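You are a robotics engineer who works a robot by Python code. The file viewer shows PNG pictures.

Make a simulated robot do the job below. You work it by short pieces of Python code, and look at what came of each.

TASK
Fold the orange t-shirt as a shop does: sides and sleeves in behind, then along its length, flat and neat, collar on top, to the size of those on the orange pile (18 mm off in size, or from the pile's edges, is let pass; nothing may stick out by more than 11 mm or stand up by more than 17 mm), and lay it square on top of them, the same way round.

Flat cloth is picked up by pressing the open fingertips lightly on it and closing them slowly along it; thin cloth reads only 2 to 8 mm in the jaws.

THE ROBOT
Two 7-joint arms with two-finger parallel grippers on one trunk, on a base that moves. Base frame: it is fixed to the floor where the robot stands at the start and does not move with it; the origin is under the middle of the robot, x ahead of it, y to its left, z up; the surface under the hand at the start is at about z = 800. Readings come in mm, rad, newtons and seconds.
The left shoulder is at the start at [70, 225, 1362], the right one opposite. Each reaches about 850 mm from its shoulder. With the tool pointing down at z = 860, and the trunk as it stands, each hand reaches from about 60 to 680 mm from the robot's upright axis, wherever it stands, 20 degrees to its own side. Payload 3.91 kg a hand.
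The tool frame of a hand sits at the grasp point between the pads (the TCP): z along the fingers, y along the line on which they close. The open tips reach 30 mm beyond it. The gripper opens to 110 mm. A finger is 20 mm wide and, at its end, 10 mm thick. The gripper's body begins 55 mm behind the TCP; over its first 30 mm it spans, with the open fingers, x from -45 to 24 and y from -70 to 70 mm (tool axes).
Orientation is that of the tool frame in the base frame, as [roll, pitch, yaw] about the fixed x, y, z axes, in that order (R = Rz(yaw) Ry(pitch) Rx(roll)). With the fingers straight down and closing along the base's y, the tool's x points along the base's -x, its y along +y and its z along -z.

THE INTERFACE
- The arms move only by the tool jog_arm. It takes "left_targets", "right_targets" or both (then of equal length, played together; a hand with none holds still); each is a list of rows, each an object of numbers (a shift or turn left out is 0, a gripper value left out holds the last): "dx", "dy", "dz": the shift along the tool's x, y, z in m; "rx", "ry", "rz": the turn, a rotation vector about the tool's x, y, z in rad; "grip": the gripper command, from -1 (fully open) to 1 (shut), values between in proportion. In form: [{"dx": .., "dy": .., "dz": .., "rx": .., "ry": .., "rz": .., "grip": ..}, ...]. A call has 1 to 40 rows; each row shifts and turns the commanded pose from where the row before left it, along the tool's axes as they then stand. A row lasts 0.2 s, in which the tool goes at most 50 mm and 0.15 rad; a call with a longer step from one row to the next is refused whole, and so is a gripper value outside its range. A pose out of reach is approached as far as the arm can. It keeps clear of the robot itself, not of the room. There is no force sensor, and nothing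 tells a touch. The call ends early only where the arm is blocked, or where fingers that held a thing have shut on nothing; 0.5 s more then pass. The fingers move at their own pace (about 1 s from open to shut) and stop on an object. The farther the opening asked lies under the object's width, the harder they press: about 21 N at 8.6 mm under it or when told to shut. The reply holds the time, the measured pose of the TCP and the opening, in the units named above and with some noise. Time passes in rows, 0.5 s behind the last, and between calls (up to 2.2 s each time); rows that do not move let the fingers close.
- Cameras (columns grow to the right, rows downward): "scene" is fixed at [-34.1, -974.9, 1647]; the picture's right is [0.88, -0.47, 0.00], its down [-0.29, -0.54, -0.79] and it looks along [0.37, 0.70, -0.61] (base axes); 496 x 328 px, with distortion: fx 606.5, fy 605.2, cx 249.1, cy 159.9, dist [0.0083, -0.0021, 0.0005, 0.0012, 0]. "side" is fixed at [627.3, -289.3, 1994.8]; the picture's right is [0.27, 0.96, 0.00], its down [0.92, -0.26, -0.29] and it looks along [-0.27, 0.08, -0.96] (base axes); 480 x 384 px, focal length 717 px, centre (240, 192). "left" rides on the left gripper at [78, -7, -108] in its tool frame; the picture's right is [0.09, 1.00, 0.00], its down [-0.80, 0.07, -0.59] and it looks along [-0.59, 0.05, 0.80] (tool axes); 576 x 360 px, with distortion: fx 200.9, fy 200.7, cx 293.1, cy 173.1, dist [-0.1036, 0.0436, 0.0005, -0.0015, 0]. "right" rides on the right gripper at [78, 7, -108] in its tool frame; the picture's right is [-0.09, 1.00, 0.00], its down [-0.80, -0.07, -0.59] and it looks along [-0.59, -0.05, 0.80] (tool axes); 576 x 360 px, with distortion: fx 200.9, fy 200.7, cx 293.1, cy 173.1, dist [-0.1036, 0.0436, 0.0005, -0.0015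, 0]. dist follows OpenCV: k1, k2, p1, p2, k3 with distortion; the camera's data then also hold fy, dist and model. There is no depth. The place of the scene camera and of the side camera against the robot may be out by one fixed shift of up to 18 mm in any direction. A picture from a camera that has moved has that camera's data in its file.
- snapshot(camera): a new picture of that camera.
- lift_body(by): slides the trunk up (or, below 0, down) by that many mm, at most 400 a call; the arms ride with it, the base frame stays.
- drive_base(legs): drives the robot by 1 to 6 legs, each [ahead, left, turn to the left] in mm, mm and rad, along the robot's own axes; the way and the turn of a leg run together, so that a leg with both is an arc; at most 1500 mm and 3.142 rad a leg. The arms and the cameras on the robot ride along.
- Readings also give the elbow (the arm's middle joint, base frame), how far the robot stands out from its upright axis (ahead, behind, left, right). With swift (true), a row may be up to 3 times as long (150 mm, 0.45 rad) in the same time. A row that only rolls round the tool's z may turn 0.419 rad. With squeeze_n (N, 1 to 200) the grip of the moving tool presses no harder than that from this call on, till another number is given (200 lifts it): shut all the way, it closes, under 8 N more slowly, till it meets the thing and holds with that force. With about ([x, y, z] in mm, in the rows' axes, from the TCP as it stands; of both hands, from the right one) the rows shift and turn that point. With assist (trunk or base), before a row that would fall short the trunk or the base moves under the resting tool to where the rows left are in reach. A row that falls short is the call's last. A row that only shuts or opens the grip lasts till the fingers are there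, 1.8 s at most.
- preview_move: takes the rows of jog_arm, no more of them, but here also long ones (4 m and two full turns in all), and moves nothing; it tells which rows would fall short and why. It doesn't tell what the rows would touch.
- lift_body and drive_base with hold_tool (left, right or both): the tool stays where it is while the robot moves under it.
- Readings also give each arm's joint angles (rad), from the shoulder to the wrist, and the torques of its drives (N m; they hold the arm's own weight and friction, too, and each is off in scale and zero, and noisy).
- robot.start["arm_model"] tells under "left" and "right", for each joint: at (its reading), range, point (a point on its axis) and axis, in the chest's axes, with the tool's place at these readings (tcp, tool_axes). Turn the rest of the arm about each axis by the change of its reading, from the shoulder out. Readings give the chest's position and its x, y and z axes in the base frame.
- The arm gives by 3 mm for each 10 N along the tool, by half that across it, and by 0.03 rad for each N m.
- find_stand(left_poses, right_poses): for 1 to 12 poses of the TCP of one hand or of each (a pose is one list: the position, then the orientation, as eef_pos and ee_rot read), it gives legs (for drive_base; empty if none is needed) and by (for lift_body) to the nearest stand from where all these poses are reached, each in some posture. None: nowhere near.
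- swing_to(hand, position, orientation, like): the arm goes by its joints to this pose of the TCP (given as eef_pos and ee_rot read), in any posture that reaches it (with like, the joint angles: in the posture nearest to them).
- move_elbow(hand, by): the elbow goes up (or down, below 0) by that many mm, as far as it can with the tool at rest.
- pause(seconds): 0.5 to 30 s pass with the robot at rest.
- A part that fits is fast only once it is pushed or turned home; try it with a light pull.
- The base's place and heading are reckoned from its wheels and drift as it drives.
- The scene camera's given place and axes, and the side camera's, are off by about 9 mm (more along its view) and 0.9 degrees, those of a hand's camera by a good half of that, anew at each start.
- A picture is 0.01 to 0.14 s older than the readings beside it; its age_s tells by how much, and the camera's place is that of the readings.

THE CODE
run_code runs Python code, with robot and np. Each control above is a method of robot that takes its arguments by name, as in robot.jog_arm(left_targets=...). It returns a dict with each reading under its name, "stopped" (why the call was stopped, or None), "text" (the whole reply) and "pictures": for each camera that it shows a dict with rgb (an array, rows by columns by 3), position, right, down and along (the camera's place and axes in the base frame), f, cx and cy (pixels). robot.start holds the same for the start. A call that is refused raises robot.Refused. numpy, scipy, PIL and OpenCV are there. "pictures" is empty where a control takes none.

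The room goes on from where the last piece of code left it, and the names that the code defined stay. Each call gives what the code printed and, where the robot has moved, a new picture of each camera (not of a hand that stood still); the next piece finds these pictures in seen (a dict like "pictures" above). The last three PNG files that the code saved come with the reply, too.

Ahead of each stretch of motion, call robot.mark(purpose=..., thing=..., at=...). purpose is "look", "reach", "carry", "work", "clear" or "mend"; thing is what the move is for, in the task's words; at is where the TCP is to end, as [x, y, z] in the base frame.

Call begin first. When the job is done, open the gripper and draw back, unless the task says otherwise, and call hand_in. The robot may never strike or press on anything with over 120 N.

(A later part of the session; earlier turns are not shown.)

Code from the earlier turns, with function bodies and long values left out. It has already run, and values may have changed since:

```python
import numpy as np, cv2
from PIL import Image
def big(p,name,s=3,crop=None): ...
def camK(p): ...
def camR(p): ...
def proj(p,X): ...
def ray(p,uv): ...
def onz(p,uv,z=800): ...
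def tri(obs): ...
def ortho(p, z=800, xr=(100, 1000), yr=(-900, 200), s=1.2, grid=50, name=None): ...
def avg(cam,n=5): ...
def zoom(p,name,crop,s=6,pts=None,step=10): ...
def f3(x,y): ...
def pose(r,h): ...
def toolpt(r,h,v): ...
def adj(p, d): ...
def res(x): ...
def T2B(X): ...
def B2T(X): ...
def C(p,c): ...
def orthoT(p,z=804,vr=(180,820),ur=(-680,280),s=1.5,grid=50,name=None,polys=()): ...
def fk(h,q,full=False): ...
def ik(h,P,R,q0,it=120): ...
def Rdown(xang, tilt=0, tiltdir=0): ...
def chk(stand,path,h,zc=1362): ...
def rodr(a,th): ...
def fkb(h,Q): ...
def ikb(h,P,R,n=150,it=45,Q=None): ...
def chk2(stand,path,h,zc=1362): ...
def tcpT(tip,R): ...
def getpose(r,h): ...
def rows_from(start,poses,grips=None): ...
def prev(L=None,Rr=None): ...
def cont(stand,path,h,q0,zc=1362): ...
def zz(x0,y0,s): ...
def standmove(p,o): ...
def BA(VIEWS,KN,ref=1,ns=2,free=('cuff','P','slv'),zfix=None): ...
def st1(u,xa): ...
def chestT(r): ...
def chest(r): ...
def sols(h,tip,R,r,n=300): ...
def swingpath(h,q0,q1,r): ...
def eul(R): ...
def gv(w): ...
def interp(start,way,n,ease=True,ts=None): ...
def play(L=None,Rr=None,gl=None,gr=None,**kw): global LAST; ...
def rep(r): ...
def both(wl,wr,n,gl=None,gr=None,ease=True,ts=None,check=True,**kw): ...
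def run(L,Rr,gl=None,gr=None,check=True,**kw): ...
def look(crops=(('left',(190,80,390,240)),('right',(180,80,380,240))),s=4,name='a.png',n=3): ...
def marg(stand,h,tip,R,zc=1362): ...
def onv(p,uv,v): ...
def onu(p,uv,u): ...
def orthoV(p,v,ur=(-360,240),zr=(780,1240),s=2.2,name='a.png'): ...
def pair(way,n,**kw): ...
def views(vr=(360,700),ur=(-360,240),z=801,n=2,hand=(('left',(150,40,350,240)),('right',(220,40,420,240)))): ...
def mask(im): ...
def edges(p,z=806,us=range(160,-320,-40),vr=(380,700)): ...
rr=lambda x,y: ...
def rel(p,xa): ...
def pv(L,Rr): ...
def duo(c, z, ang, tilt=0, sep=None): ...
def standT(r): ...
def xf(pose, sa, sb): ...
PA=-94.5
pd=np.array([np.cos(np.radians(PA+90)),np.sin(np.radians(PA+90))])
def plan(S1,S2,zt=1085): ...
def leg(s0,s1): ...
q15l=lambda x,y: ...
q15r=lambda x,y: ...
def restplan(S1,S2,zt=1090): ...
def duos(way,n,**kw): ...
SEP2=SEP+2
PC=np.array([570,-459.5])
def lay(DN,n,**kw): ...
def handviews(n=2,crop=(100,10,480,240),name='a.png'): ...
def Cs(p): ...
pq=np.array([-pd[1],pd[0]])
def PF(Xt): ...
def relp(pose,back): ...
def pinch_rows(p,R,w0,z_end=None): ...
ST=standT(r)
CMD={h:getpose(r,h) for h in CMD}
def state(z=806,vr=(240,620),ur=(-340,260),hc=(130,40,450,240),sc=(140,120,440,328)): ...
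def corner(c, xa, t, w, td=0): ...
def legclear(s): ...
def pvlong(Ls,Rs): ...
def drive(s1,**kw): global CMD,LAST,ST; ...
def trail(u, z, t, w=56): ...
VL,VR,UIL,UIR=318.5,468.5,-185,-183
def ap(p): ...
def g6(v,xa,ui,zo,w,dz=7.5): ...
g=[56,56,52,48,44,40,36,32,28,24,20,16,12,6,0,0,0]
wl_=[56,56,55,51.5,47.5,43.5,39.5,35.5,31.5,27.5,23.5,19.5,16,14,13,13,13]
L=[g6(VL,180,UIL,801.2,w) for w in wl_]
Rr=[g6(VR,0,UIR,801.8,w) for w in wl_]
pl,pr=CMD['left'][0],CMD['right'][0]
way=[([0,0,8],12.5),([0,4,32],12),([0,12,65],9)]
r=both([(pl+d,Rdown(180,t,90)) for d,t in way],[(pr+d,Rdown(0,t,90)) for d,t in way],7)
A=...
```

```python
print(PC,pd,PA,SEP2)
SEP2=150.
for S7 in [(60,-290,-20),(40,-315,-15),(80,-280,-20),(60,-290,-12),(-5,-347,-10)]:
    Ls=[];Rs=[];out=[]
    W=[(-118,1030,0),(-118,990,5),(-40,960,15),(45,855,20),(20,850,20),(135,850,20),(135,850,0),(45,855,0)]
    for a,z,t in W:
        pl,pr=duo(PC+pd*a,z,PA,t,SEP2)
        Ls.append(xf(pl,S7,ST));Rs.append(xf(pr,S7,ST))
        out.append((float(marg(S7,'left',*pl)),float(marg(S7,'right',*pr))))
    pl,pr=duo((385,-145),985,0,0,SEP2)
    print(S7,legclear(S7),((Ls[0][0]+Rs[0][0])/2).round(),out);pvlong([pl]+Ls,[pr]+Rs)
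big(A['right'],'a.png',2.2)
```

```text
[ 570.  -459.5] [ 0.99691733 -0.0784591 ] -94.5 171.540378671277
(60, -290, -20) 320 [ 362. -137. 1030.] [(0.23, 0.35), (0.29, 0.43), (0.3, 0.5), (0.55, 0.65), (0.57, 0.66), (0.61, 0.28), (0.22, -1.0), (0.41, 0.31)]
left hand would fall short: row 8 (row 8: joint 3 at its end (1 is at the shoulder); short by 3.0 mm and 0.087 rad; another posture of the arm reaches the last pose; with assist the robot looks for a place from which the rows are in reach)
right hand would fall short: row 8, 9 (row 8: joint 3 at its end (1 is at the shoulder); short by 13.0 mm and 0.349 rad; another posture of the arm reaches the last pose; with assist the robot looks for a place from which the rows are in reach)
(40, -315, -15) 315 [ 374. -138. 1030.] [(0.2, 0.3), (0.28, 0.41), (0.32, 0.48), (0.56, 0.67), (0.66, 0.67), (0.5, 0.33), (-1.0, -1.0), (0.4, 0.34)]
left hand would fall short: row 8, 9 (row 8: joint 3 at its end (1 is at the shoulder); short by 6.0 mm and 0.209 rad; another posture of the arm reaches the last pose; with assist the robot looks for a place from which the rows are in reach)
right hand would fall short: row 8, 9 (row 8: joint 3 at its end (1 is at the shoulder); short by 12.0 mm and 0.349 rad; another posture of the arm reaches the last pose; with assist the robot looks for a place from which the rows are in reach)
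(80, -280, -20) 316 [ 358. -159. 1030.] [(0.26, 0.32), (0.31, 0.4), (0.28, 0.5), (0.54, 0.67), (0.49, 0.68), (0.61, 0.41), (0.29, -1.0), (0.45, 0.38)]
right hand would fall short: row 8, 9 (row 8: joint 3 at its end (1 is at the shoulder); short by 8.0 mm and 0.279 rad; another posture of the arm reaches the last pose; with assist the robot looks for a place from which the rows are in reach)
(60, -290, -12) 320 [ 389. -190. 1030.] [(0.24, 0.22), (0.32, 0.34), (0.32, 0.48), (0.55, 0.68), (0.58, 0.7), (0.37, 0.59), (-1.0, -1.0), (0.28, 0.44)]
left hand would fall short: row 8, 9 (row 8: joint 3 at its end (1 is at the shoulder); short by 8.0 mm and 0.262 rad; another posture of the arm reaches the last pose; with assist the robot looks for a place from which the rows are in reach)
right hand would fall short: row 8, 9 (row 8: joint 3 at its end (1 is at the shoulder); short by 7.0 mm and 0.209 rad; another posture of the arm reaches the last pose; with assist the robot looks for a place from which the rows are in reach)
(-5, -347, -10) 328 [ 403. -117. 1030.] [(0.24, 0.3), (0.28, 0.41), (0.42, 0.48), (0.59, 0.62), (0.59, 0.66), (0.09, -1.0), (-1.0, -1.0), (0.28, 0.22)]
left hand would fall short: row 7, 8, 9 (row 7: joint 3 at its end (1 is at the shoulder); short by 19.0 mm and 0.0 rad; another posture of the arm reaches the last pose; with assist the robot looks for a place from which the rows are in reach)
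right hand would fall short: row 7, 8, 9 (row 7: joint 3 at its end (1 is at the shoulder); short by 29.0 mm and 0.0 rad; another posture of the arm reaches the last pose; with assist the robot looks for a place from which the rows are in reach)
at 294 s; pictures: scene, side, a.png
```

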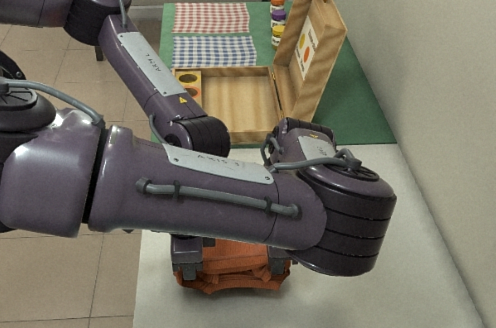

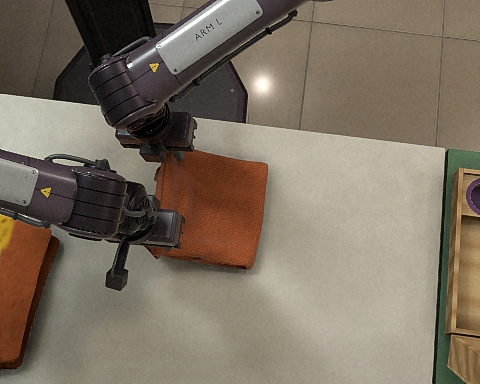

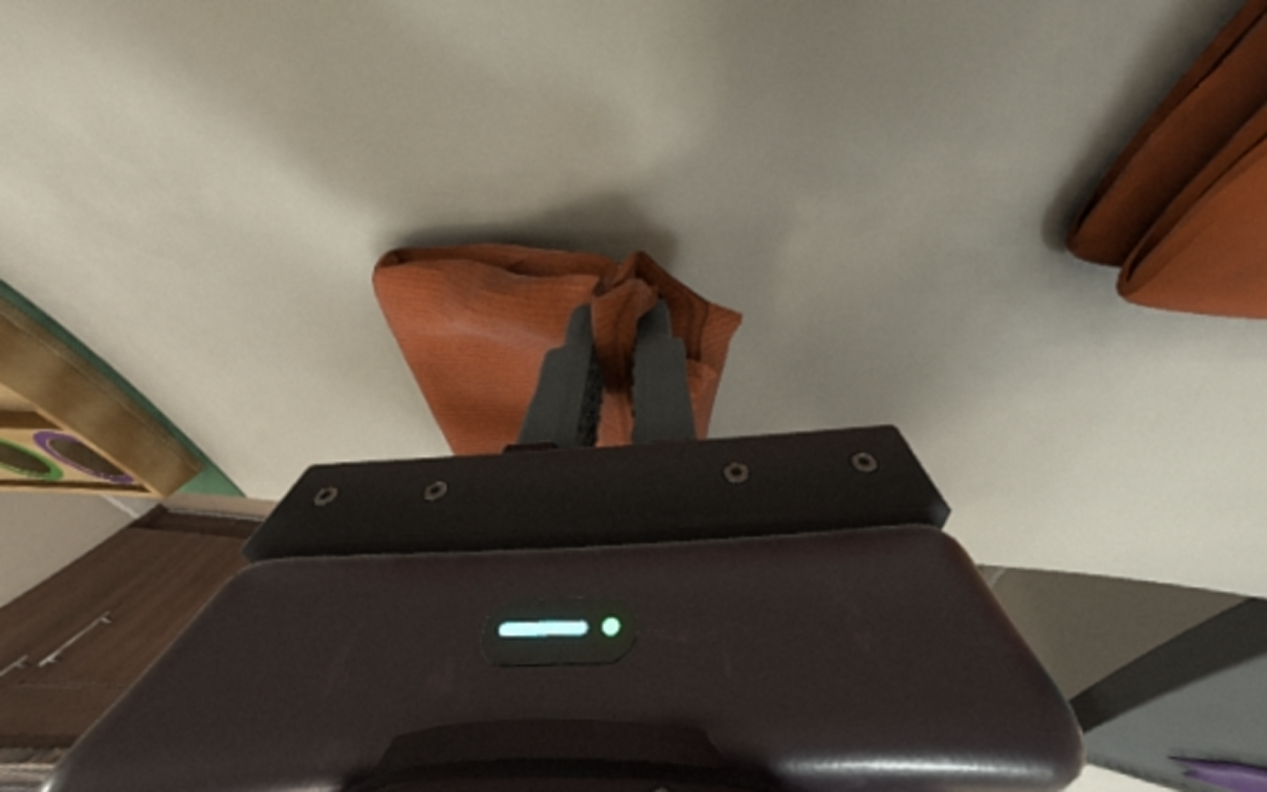

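```python
S7=(70,-285,-16)
pl,pr=duo(PC+pd*-125,1030,PA,0,SEP2)
c=((xf(pl,S7,ST)[0]+xf(pr,S7,ST)[0])/2);ang=PA+ST[2]-S7[2];print(c,ang,legclear(S7))
r=duos([((393,-152,925),)[0][:2],] and [((393,-152),925,0.5,5,SEP2),((392,-135),972,0,0,SEP2),((388,-140),1008,-10,0,SEP2),((380,-160),1026,-30,0,SEP2),(c[:2],1030,ang,0,SEP2)],18)
if r:
    A=handviews(3,(130,40,450,220))
    big(A['side'],'c.png',3,(60,80,360,330))
    big(avg('scene',2),'b.png',3.5,(120,100,420,328))
```

```text
[ 368.50247546 -178.55062174 1030.        ] -45.6034921598545 318
left [ 316.1 -124.5 1030. ] err [0.1 0.5 0. ] [-0.   0.   0.2] w 10.0 tq [21.63, 1.03, 7.12, -0.92, -0.2, -0.16, 0.03]
right [ 420.7 -231.9 1030.3] err [-0.3  0.2  0.3] [0.  0.1 0.3] w 11.1 tq [13.45, 1.01, 6.2, -1.94, -0.17, -0.21, 0.1]
at 301 s; pictures: scene, right, left, side, a.png, c.png, b.png
```

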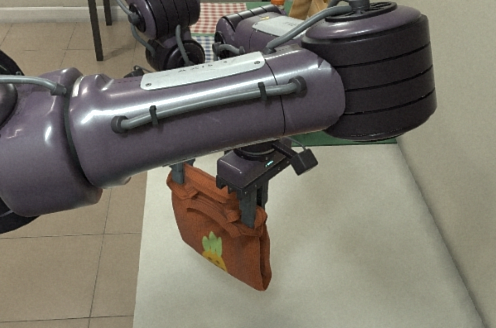

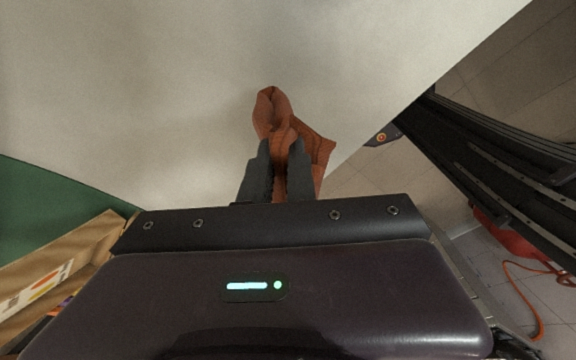

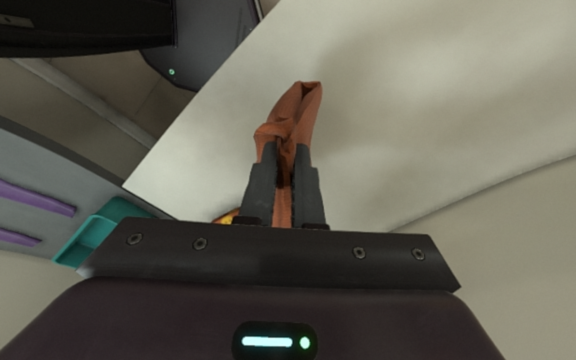

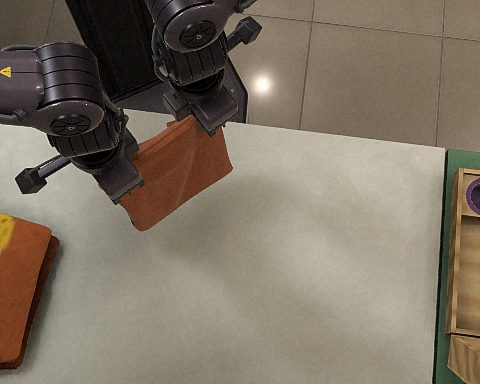

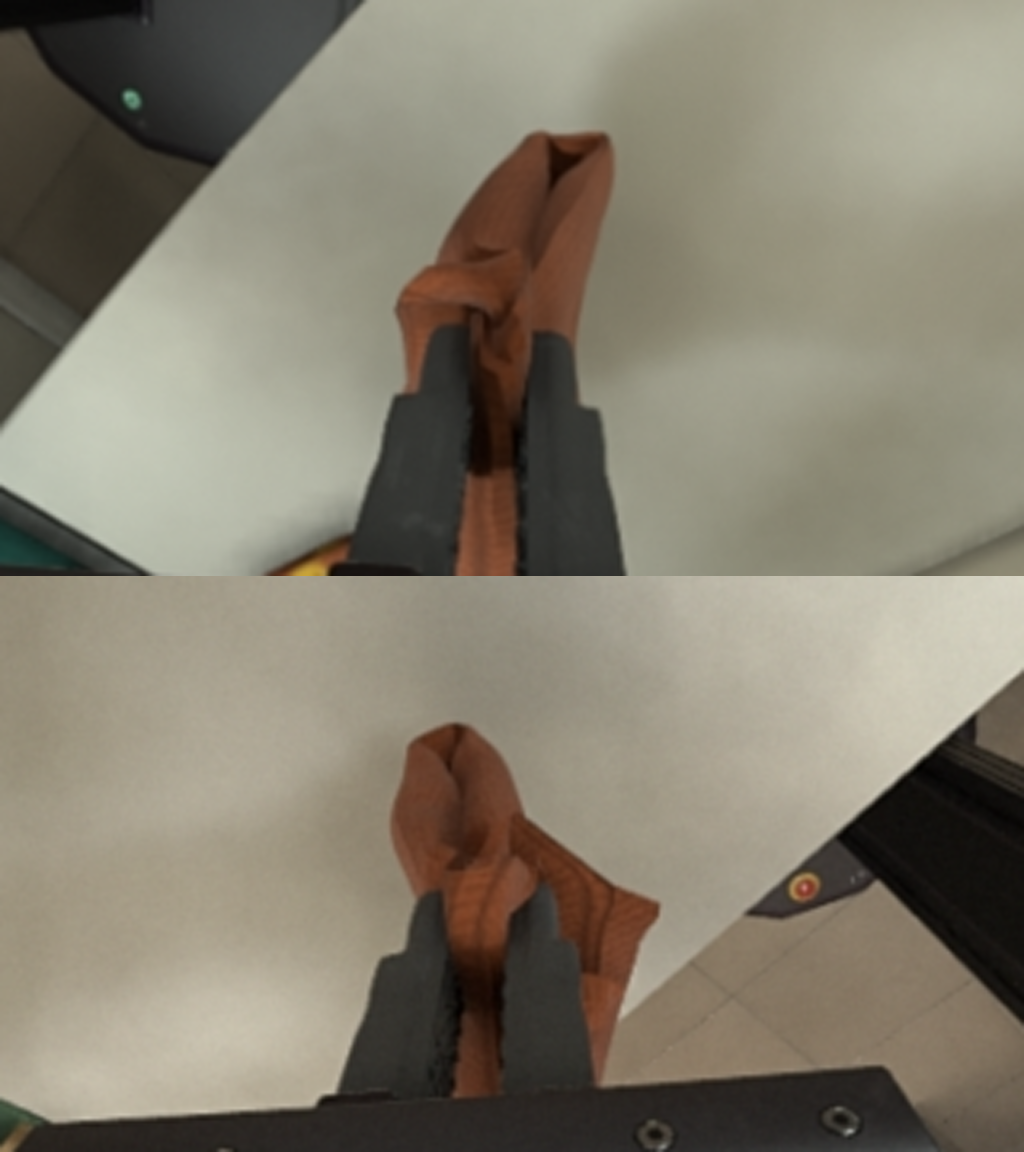

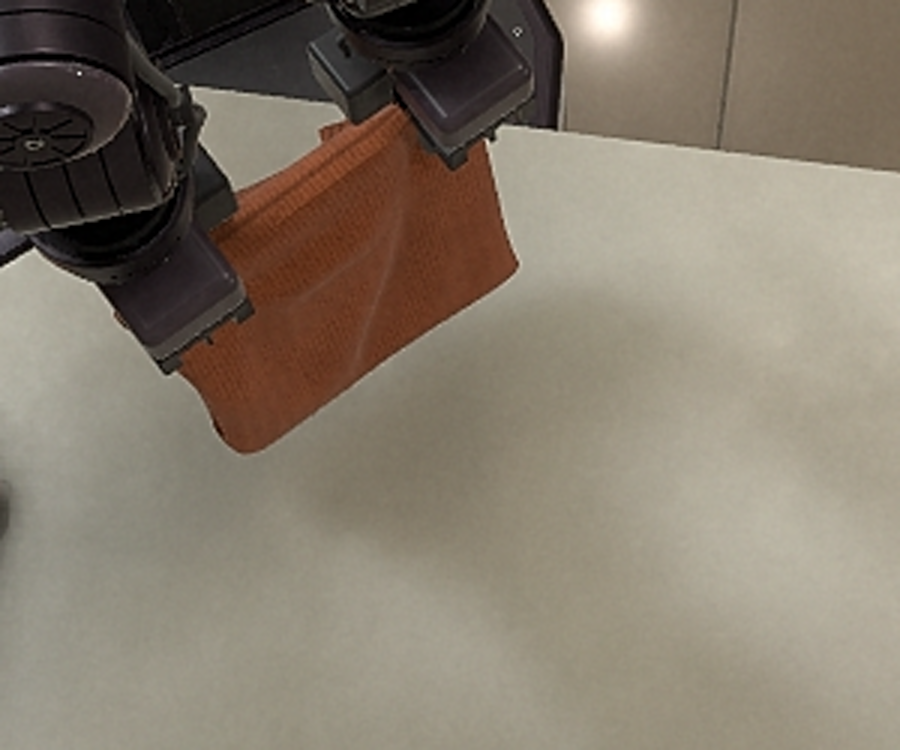

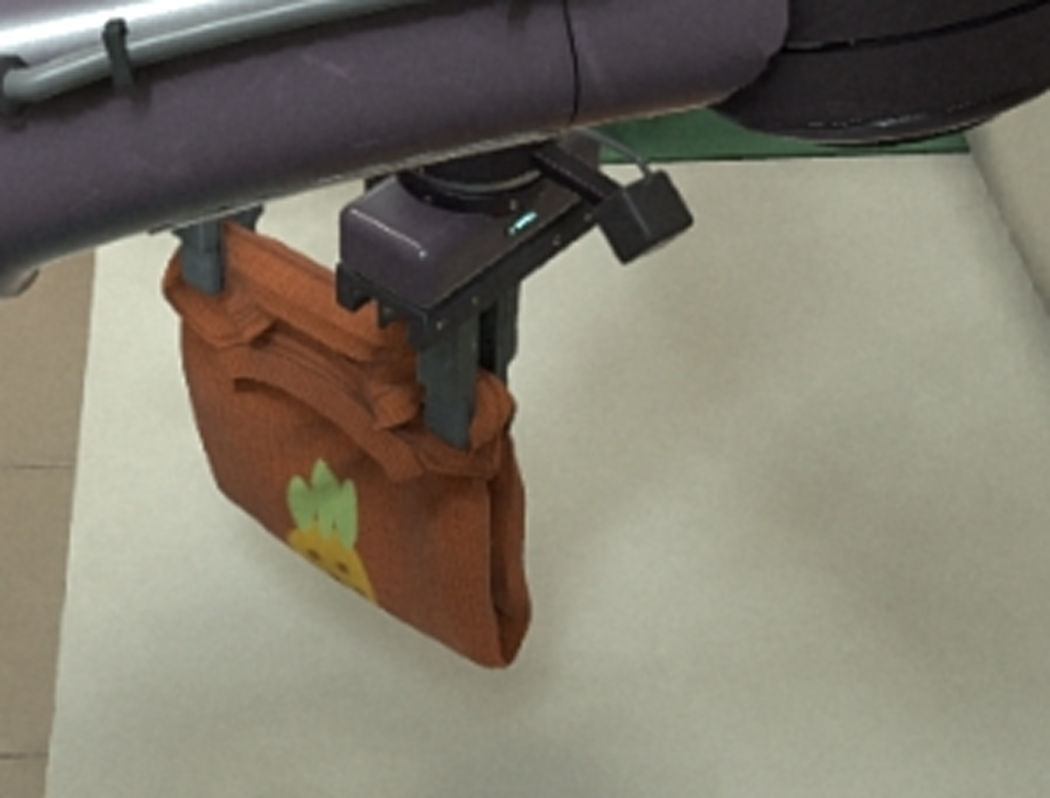

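```python
S=C(avg('scene',2),'scene');Sd=C(A['side'],'side')
za=zz(120,100,3.5);zb=zz(60,80,3)
for nm,a,b in [('bottom R',(503,662),(243,450)),('bottom L',(224,492),(516,264))]:
    X,e=tri([(S,za(*a)),(Sd,zb(*b))]);print(nm,B2T(X).round(1),e)
r=drive(S7)
A={c:avg(c,4) for c in ('left','right','side')}
Image.fromarray(np.vstack([cv2.resize(A[c]['rgb'][0:240,80:500],None,fx=3,fy=3,interpolation=cv2.INTER_CUBIC) for c in ('left','right')])).save('a.png')
big(A['side'],'c.png',3,(0,80,300,384))
```

```text
bottom R [ 448.  -214.3  857. ] [array([1.4, 0.4]), array([ 0.6, -1.4])]
bottom L [316.5 -83.4 847.3] [array([3.8, 1.3]), array([ 1.5, -4.2])]
stand [  70.7 -287.9  -15.7] None {'left': array([ 453.7, -373.2, 1030.3]), 'right': array([ 443.3, -522.7, 1030.4])} {'left': array([ 452.4, -375.8, 1030. ]), 'right': array([ 441.5, -525.4, 1030. ])}
at 308 s; pictures: scene, right, left, side, a.png, c.png
```

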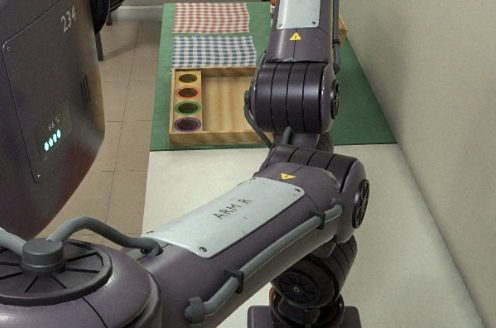

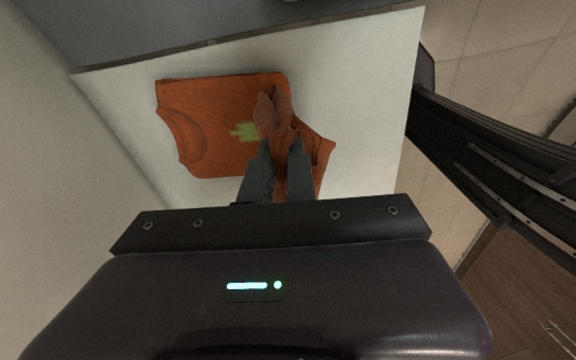

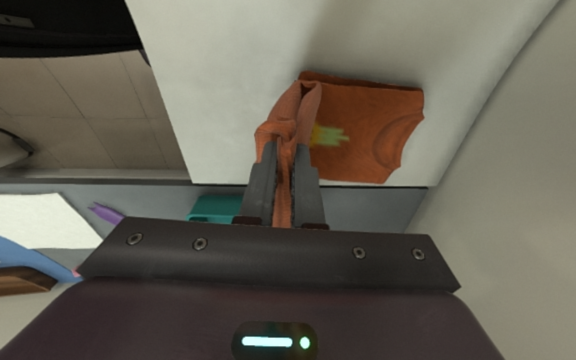

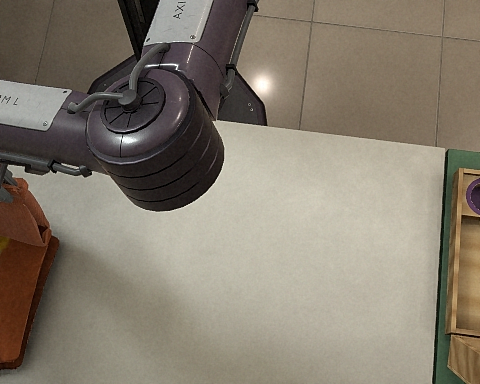

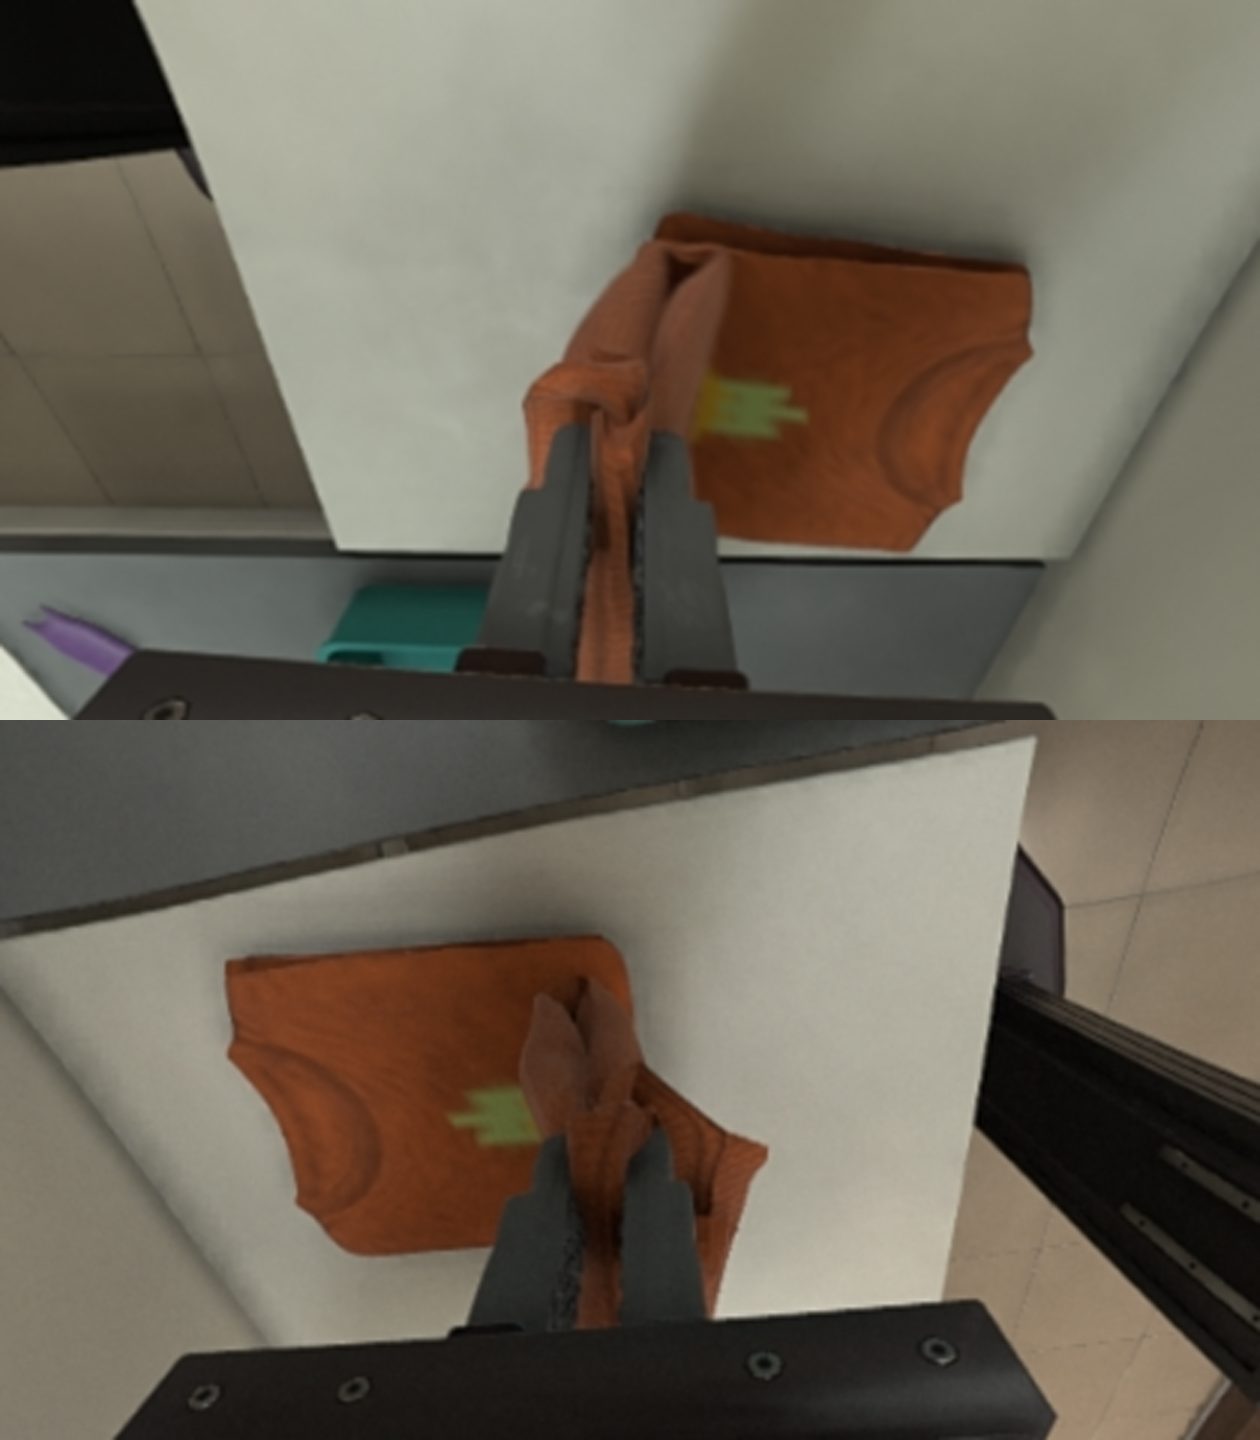

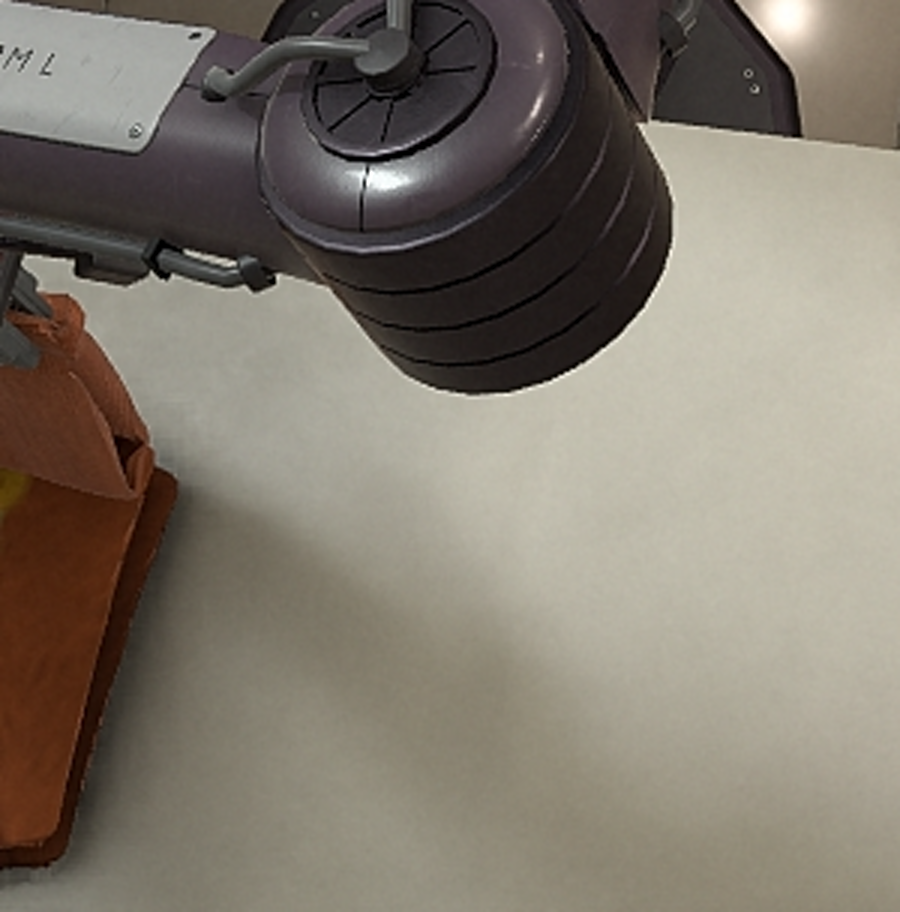

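```python
Lc=C(A['left'],'left');Rc=C(A['right'],'right');Sd=C(A['side'],'side')
zh=zz(80,0,3)
F={'leaf tip':((807,414),(448,1120-720)),'tip L':((1033,353),(296,1202-720)),'tip R':((962,498),(227,1054-720)),'sh R':((911,549),(226,962-720))}
for k,(a,b) in F.items():
    X,e=tri([(Lc,zh(*a)),(Rc,zh(*b))]);X=B2T(X);print(k,X.round(1),PF(X),e,'| z831',PF(B2T(onz(Lc,zh(*a)[None],831))),PF(B2T(onz(Rc,zh(*b)[None],831))))
out=np.array([(-122,80),(-108,94),(95,98),(120,52),(103,0),(120,-52),(95,-98),(-108,-94),(-122,-80)],float)
def pile_poly(PC): return PC+out[:,:1]*pd+out[:,1:]*pq
a=orthoT(Lc,z=831,vr=(410,730),ur=(-590,-330),s=2.6,grid=20,polys=[pile_poly(PC)]);b=orthoT(Rc,z=831,vr=(410,730),ur=(-590,-330),s=2.6,grid=20,polys=[pile_poly(PC)])
Image.fromarray(np.hstack([a,b])).save('a.png')
zs=zz(0,80,3)
for nm,a,b in [('bottom L robot side',(652,241),(150,446)),('bottom L wall side',(728,250),(134,496))]:
    X,e=tri([(Lc,zh(*a)),(Sd,zs(*b))]);print(nm,PF(B2T(X)),e)
print('R bottom',PF(B2T(onz(Rc,np.array([zh(585,978-720),zh(540,995-720)]),862))))
print('hands',PF(CMD['left'][0]),PF(CMD['right'][0]))
```

```text
leaf tip [ 564.2 -461.2  829.1] [[ -5.7  -2.2 829.1]] [array([0.3, 0.1]), array([ 0.3, -0.1])] | z831 [[ -6.9  -1.2 831. ]] [[ -5.8  -2.9 831. ]]
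tip L [ 695.2 -418.3  823.7] [[121.5  50.9 823.7]] [array([-0.3, -0.1]), array([-0.2,  0.1])] | z831 [[116.8  53.1 831. ]] [[115.5  46.5 831. ]]
tip R [ 686.4 -524.3  823.8] [[121.2 -55.5 823.8]] [array([-0.3, -0.1]), array([-0.4,  0.1])] | z831 [[116.6 -51.2 831. ]] [[115.1 -57.6 831. ]]
sh R [ 662.6 -572.1  821.2] [[ 101.1 -104.9  821.2]] [array([-1.1, -0.4]), array([-1.6,  0.3])] | z831 [[ 97.4 -98.4 831. ]] [[  91.7 -106.4  831. ]]
bottom L robot side [[-111.1   90.4  851.7]] [array([0.4, 1.1]), array([ 1. , -0.2])]
bottom L wall side [[-78.8  96.6 877.2]] [array([0. , 0.2]), array([ 0.1, -0. ])]
R bottom [[-103.8  -84.8  862. ]
 [ -80.5  -78.7  862. ]]
hands [[-122.7   76.9 1030.3]] [[-121.3  -73.  1030.4]]
at 308 s; pictures: a.png
```

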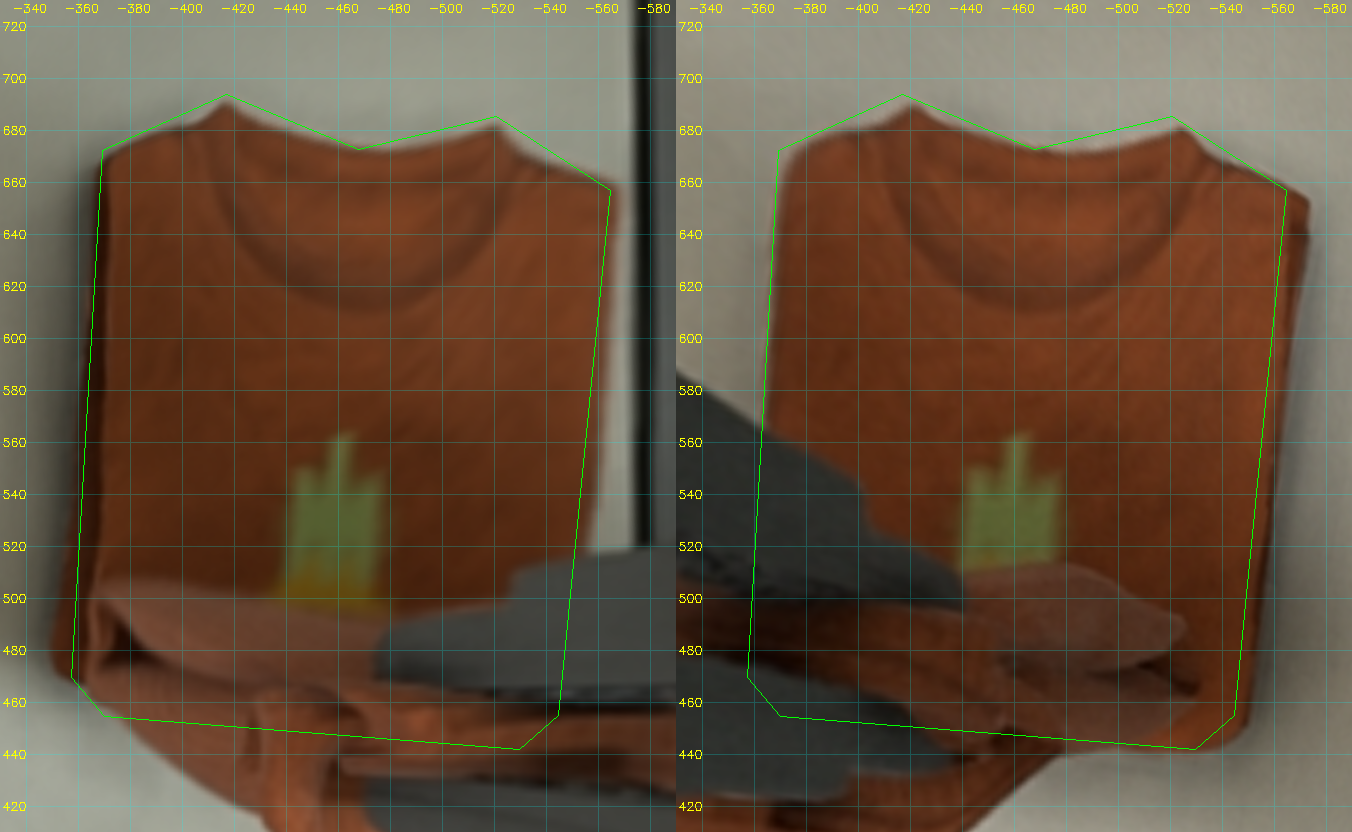

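```python
PC=np.array([567.5,-462.])
def layp(way,n,**kw): return duos([(PC+pd*a+pq*b,z,PA+da,t,SEP2) for a,b,z,da,t in way],n,**kw)
r=layp([(-129,-3,1018,1,0),(-128,-3,1007,1,0),(-116,-3,998,1,0),(-85,-2.5,983,1,0),(-42,-2,954,1,0),(-5,-1,922,1,0)],16)
def pileviews(z=840,n=4,crop=(100,20,480,220)):
    A={c:avg(c,n) for c in ('left','right','side')};x0,y0,x1,y1=crop
    Image.fromarray(np.vstack([cv2.resize(A[c]['rgb'][y0:y1,x0:x1],None,fx=3.2,fy=3.2,interpolation=cv2.INTER_CUBIC) for c in ('left','right')])).save('a.png')
    ims=[orthoT(C(A[c],c),z=z,vr=(410,730),ur=(-590,-330),s=2.6,grid=20,polys=[pile_poly(PC)]) for c in ('left','right')]
    Image.fromarray(np.hstack(ims)).save('b.png')
    big(A['side'],'c.png',5,(0,170,130,384))
    return A
if r: A=pileviews()
```

```text
left [ 566.7 -388.3  922.1] err [-0.3 -0.6  0.1] [ 0.   0.1 -0. ] w 9.6 tq [28.15, 0.63, 6.17, -1.92, -0.2, -0.21, 0.09]
right [ 558.1 -537.1  922. ] err [0.2 0.4 0. ] [ 0.1 -0.2  0.1] w 10.7 tq [17.54, 1.42, 5.95, -3.6, 0.01, -0.12, 0.07]
at 312 s; pictures: scene, right, left, side, a.png, b.png, c.png
```

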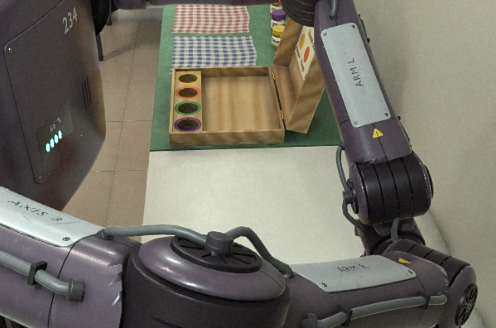

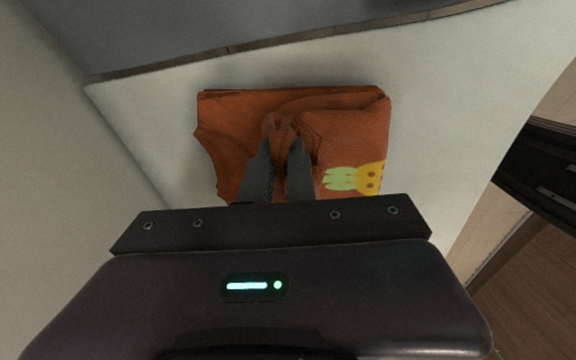

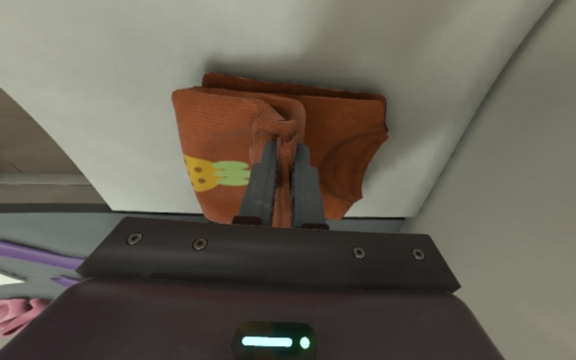

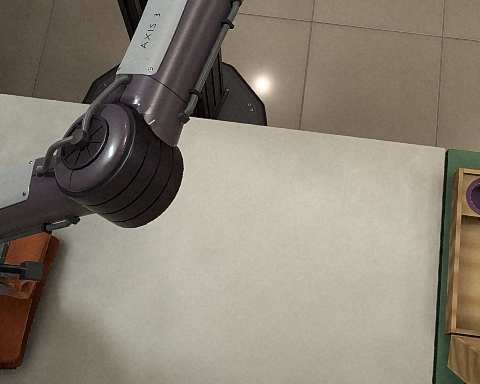

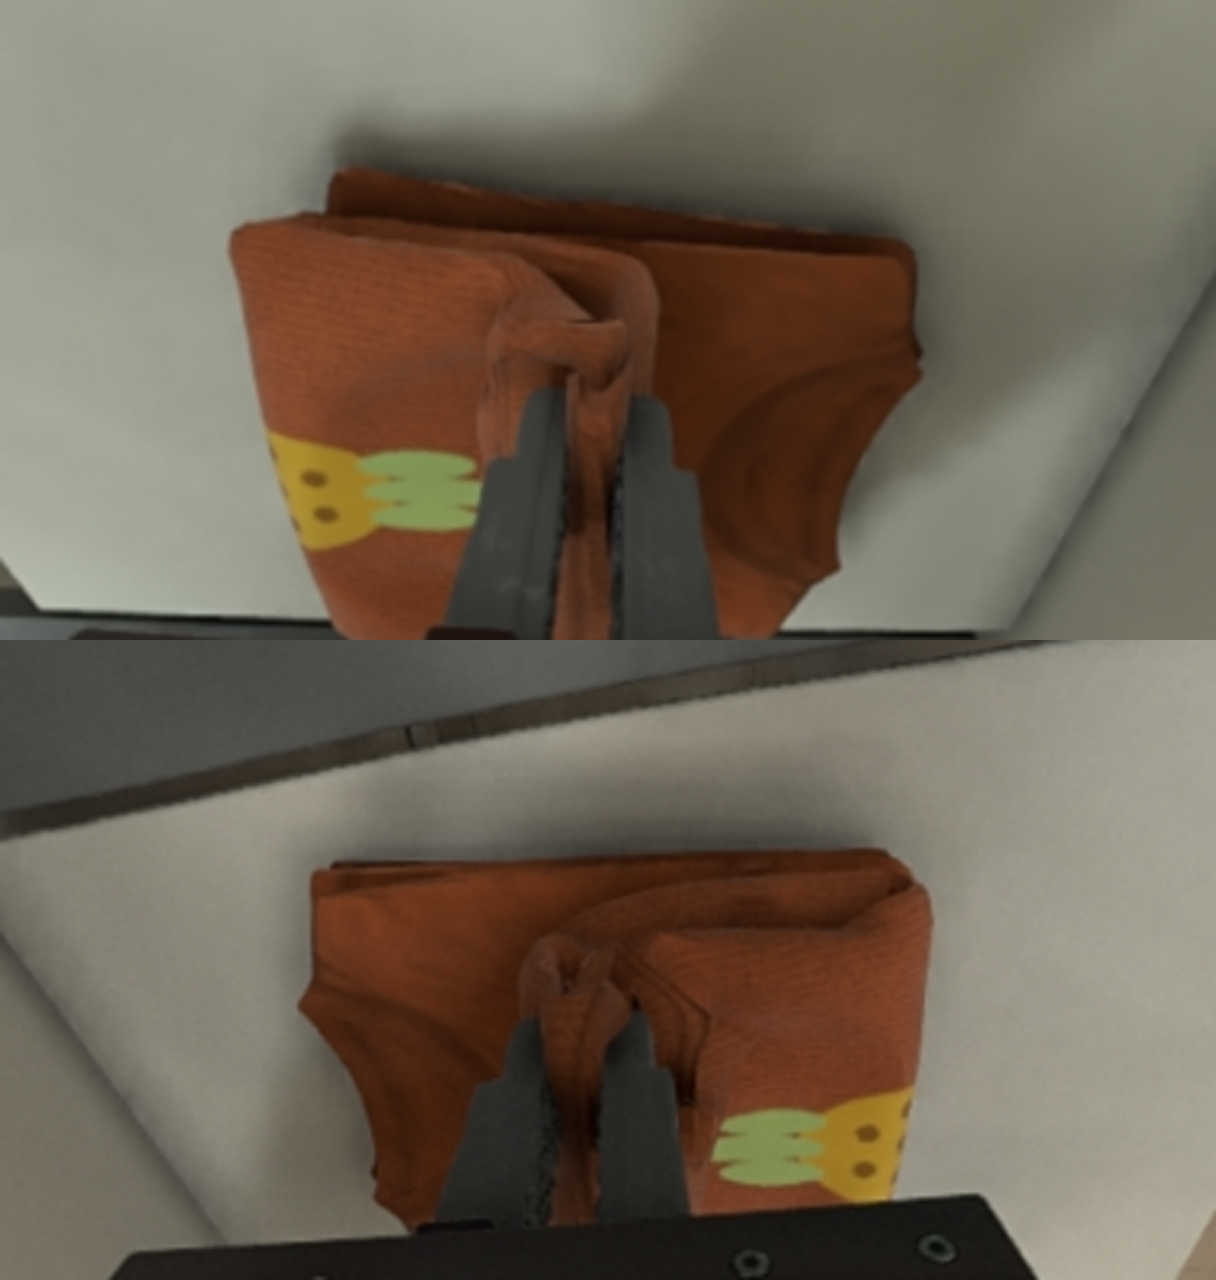

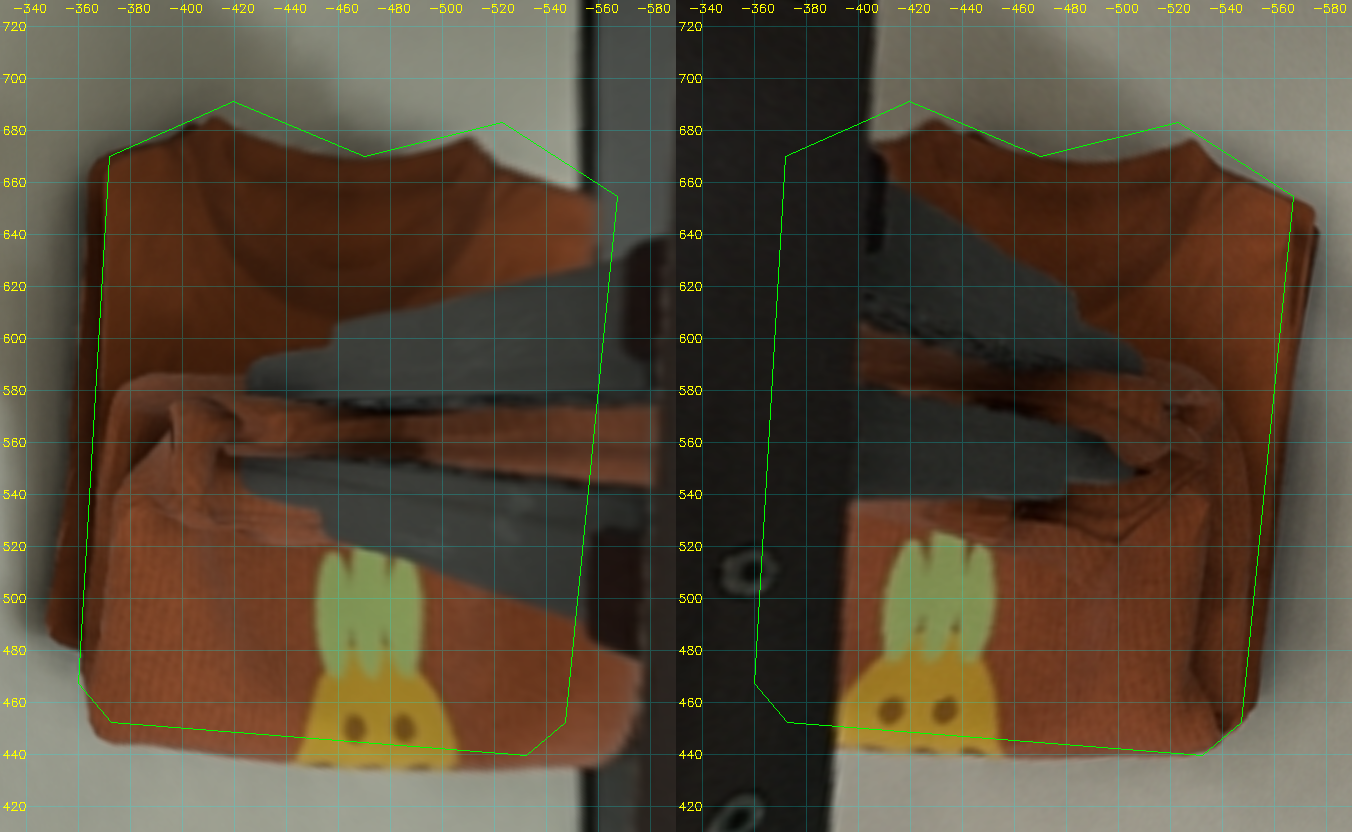

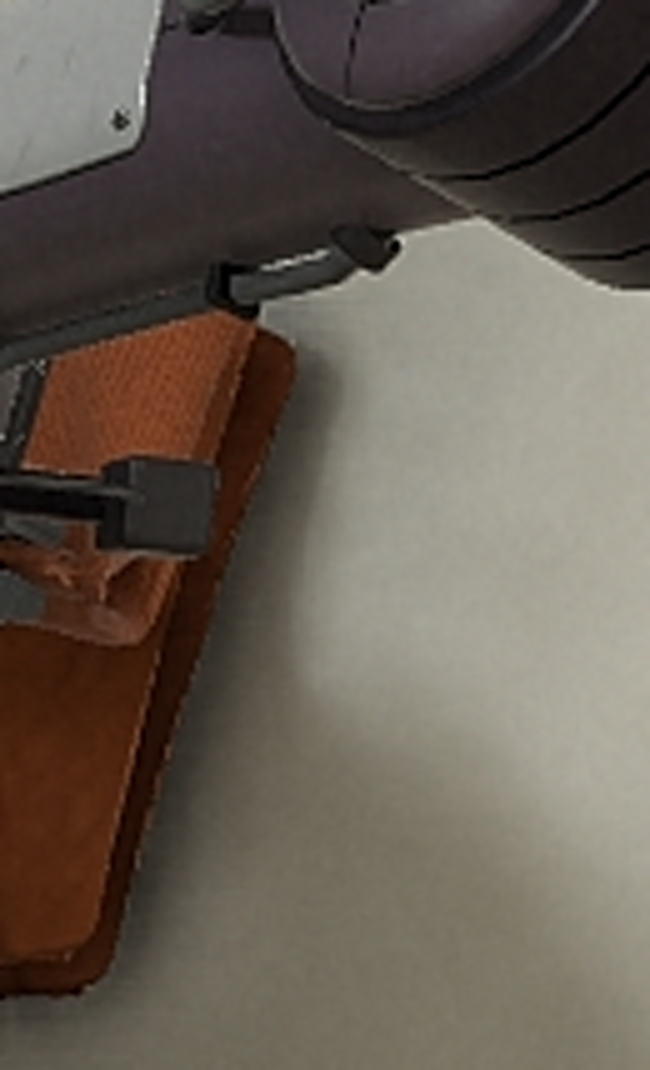

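```python
Lc=C(A['left'],'left');Rc=C(A['right'],'right')
zh=zz(100,20,3.2)
def tr(a,b,nm=''):
    X,e=tri([(Lc,zh(*a)),(Rc,zh(b[0],b[1]-640))]);X=B2T(X);print(nm,PF(X)[0],np.round(e,1).tolist());return X
tr((314,479),(864,1170),'dot L');tr((326,514),(868,1133),'dot R')
tr((283,490),(902,1143),'centre dot (edge)')
tr((365,490),(812,1150),'leaf base mid')
tr((922,376),(376,1197),'pile tip L');tr((840,570),(299,1005),'pile tip R')
for z in (840,850,860):
    print(z,'L',PF(B2T(onz(Lc,np.array([zh(231,240),zh(250,350),zh(268,432),zh(300,545)]),z))).tolist())
    print(z,'R',PF(B2T(onz(Rc,np.array([zh(930,900-640),zh(927,1000-640),zh(915,1090-640),zh(893,1195-640)]),z))).tolist())
big(A['left'],'a.png',8,(160,70,320,200));big(A['right'],'b.png',8,(245,75,405,200))
```

```text
dot L [-99.9  12.2 872.8] [[-0.0, 0.0], [-0.0, -0.0]]
dot R [-99.2  -4.7 871.4] [[-0.1, 0.0], [-0.1, -0.0]]
centre dot (edge) [-114.4    3.   869.1] [[-0.1, 0.0], [-0.1, -0.0]]
leaf base mid [-82.2   5.6 867.6] [[1.9, -0.2], [1.7, 0.3]]
pile tip L [121.2  52.7 826.1] [[-0.4, -0.1], [-0.3, 0.1]]
pile tip R [121.5 -52.8 826.3] [[-0.2, -0.1], [-0.3, 0.1]]
840 L [[-128.3, 82.5, 840.0], [-130.7, 43.0, 840.0], [-131.5, 7.8, 840.0], [-130.2, -51.9, 840.0]]
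840 R [[-120.3, -81.2, 840.0], [-126.6, -42.7, 840.0], [-129.7, -1.5, 840.0], [-130.9, 57.6, 840.0]]
850 L [[-122.5, 85.8, 850.0], [-124.8, 48.2, 850.0], [-125.6, 14.7, 850.0], [-124.4, -42.2, 850.0]]
850 R [[-115.7, -84.4, 850.0], [-121.6, -47.6, 850.0], [-124.6, -8.3, 850.0], [-125.7, 48.2, 850.0]]
860 L [[-116.8, 89.1, 860.0], [-118.9, 53.3, 860.0], [-119.7, 21.5, 860.0], [-118.6, -32.5, 860.0]]
860 R [[-111.1, -87.6, 860.0], [-116.7, -52.6, 860.0], [-119.5, -15.1, 860.0], [-120.6, 38.7, 860.0]]
at 312 s; pictures: a.png, b.png
```

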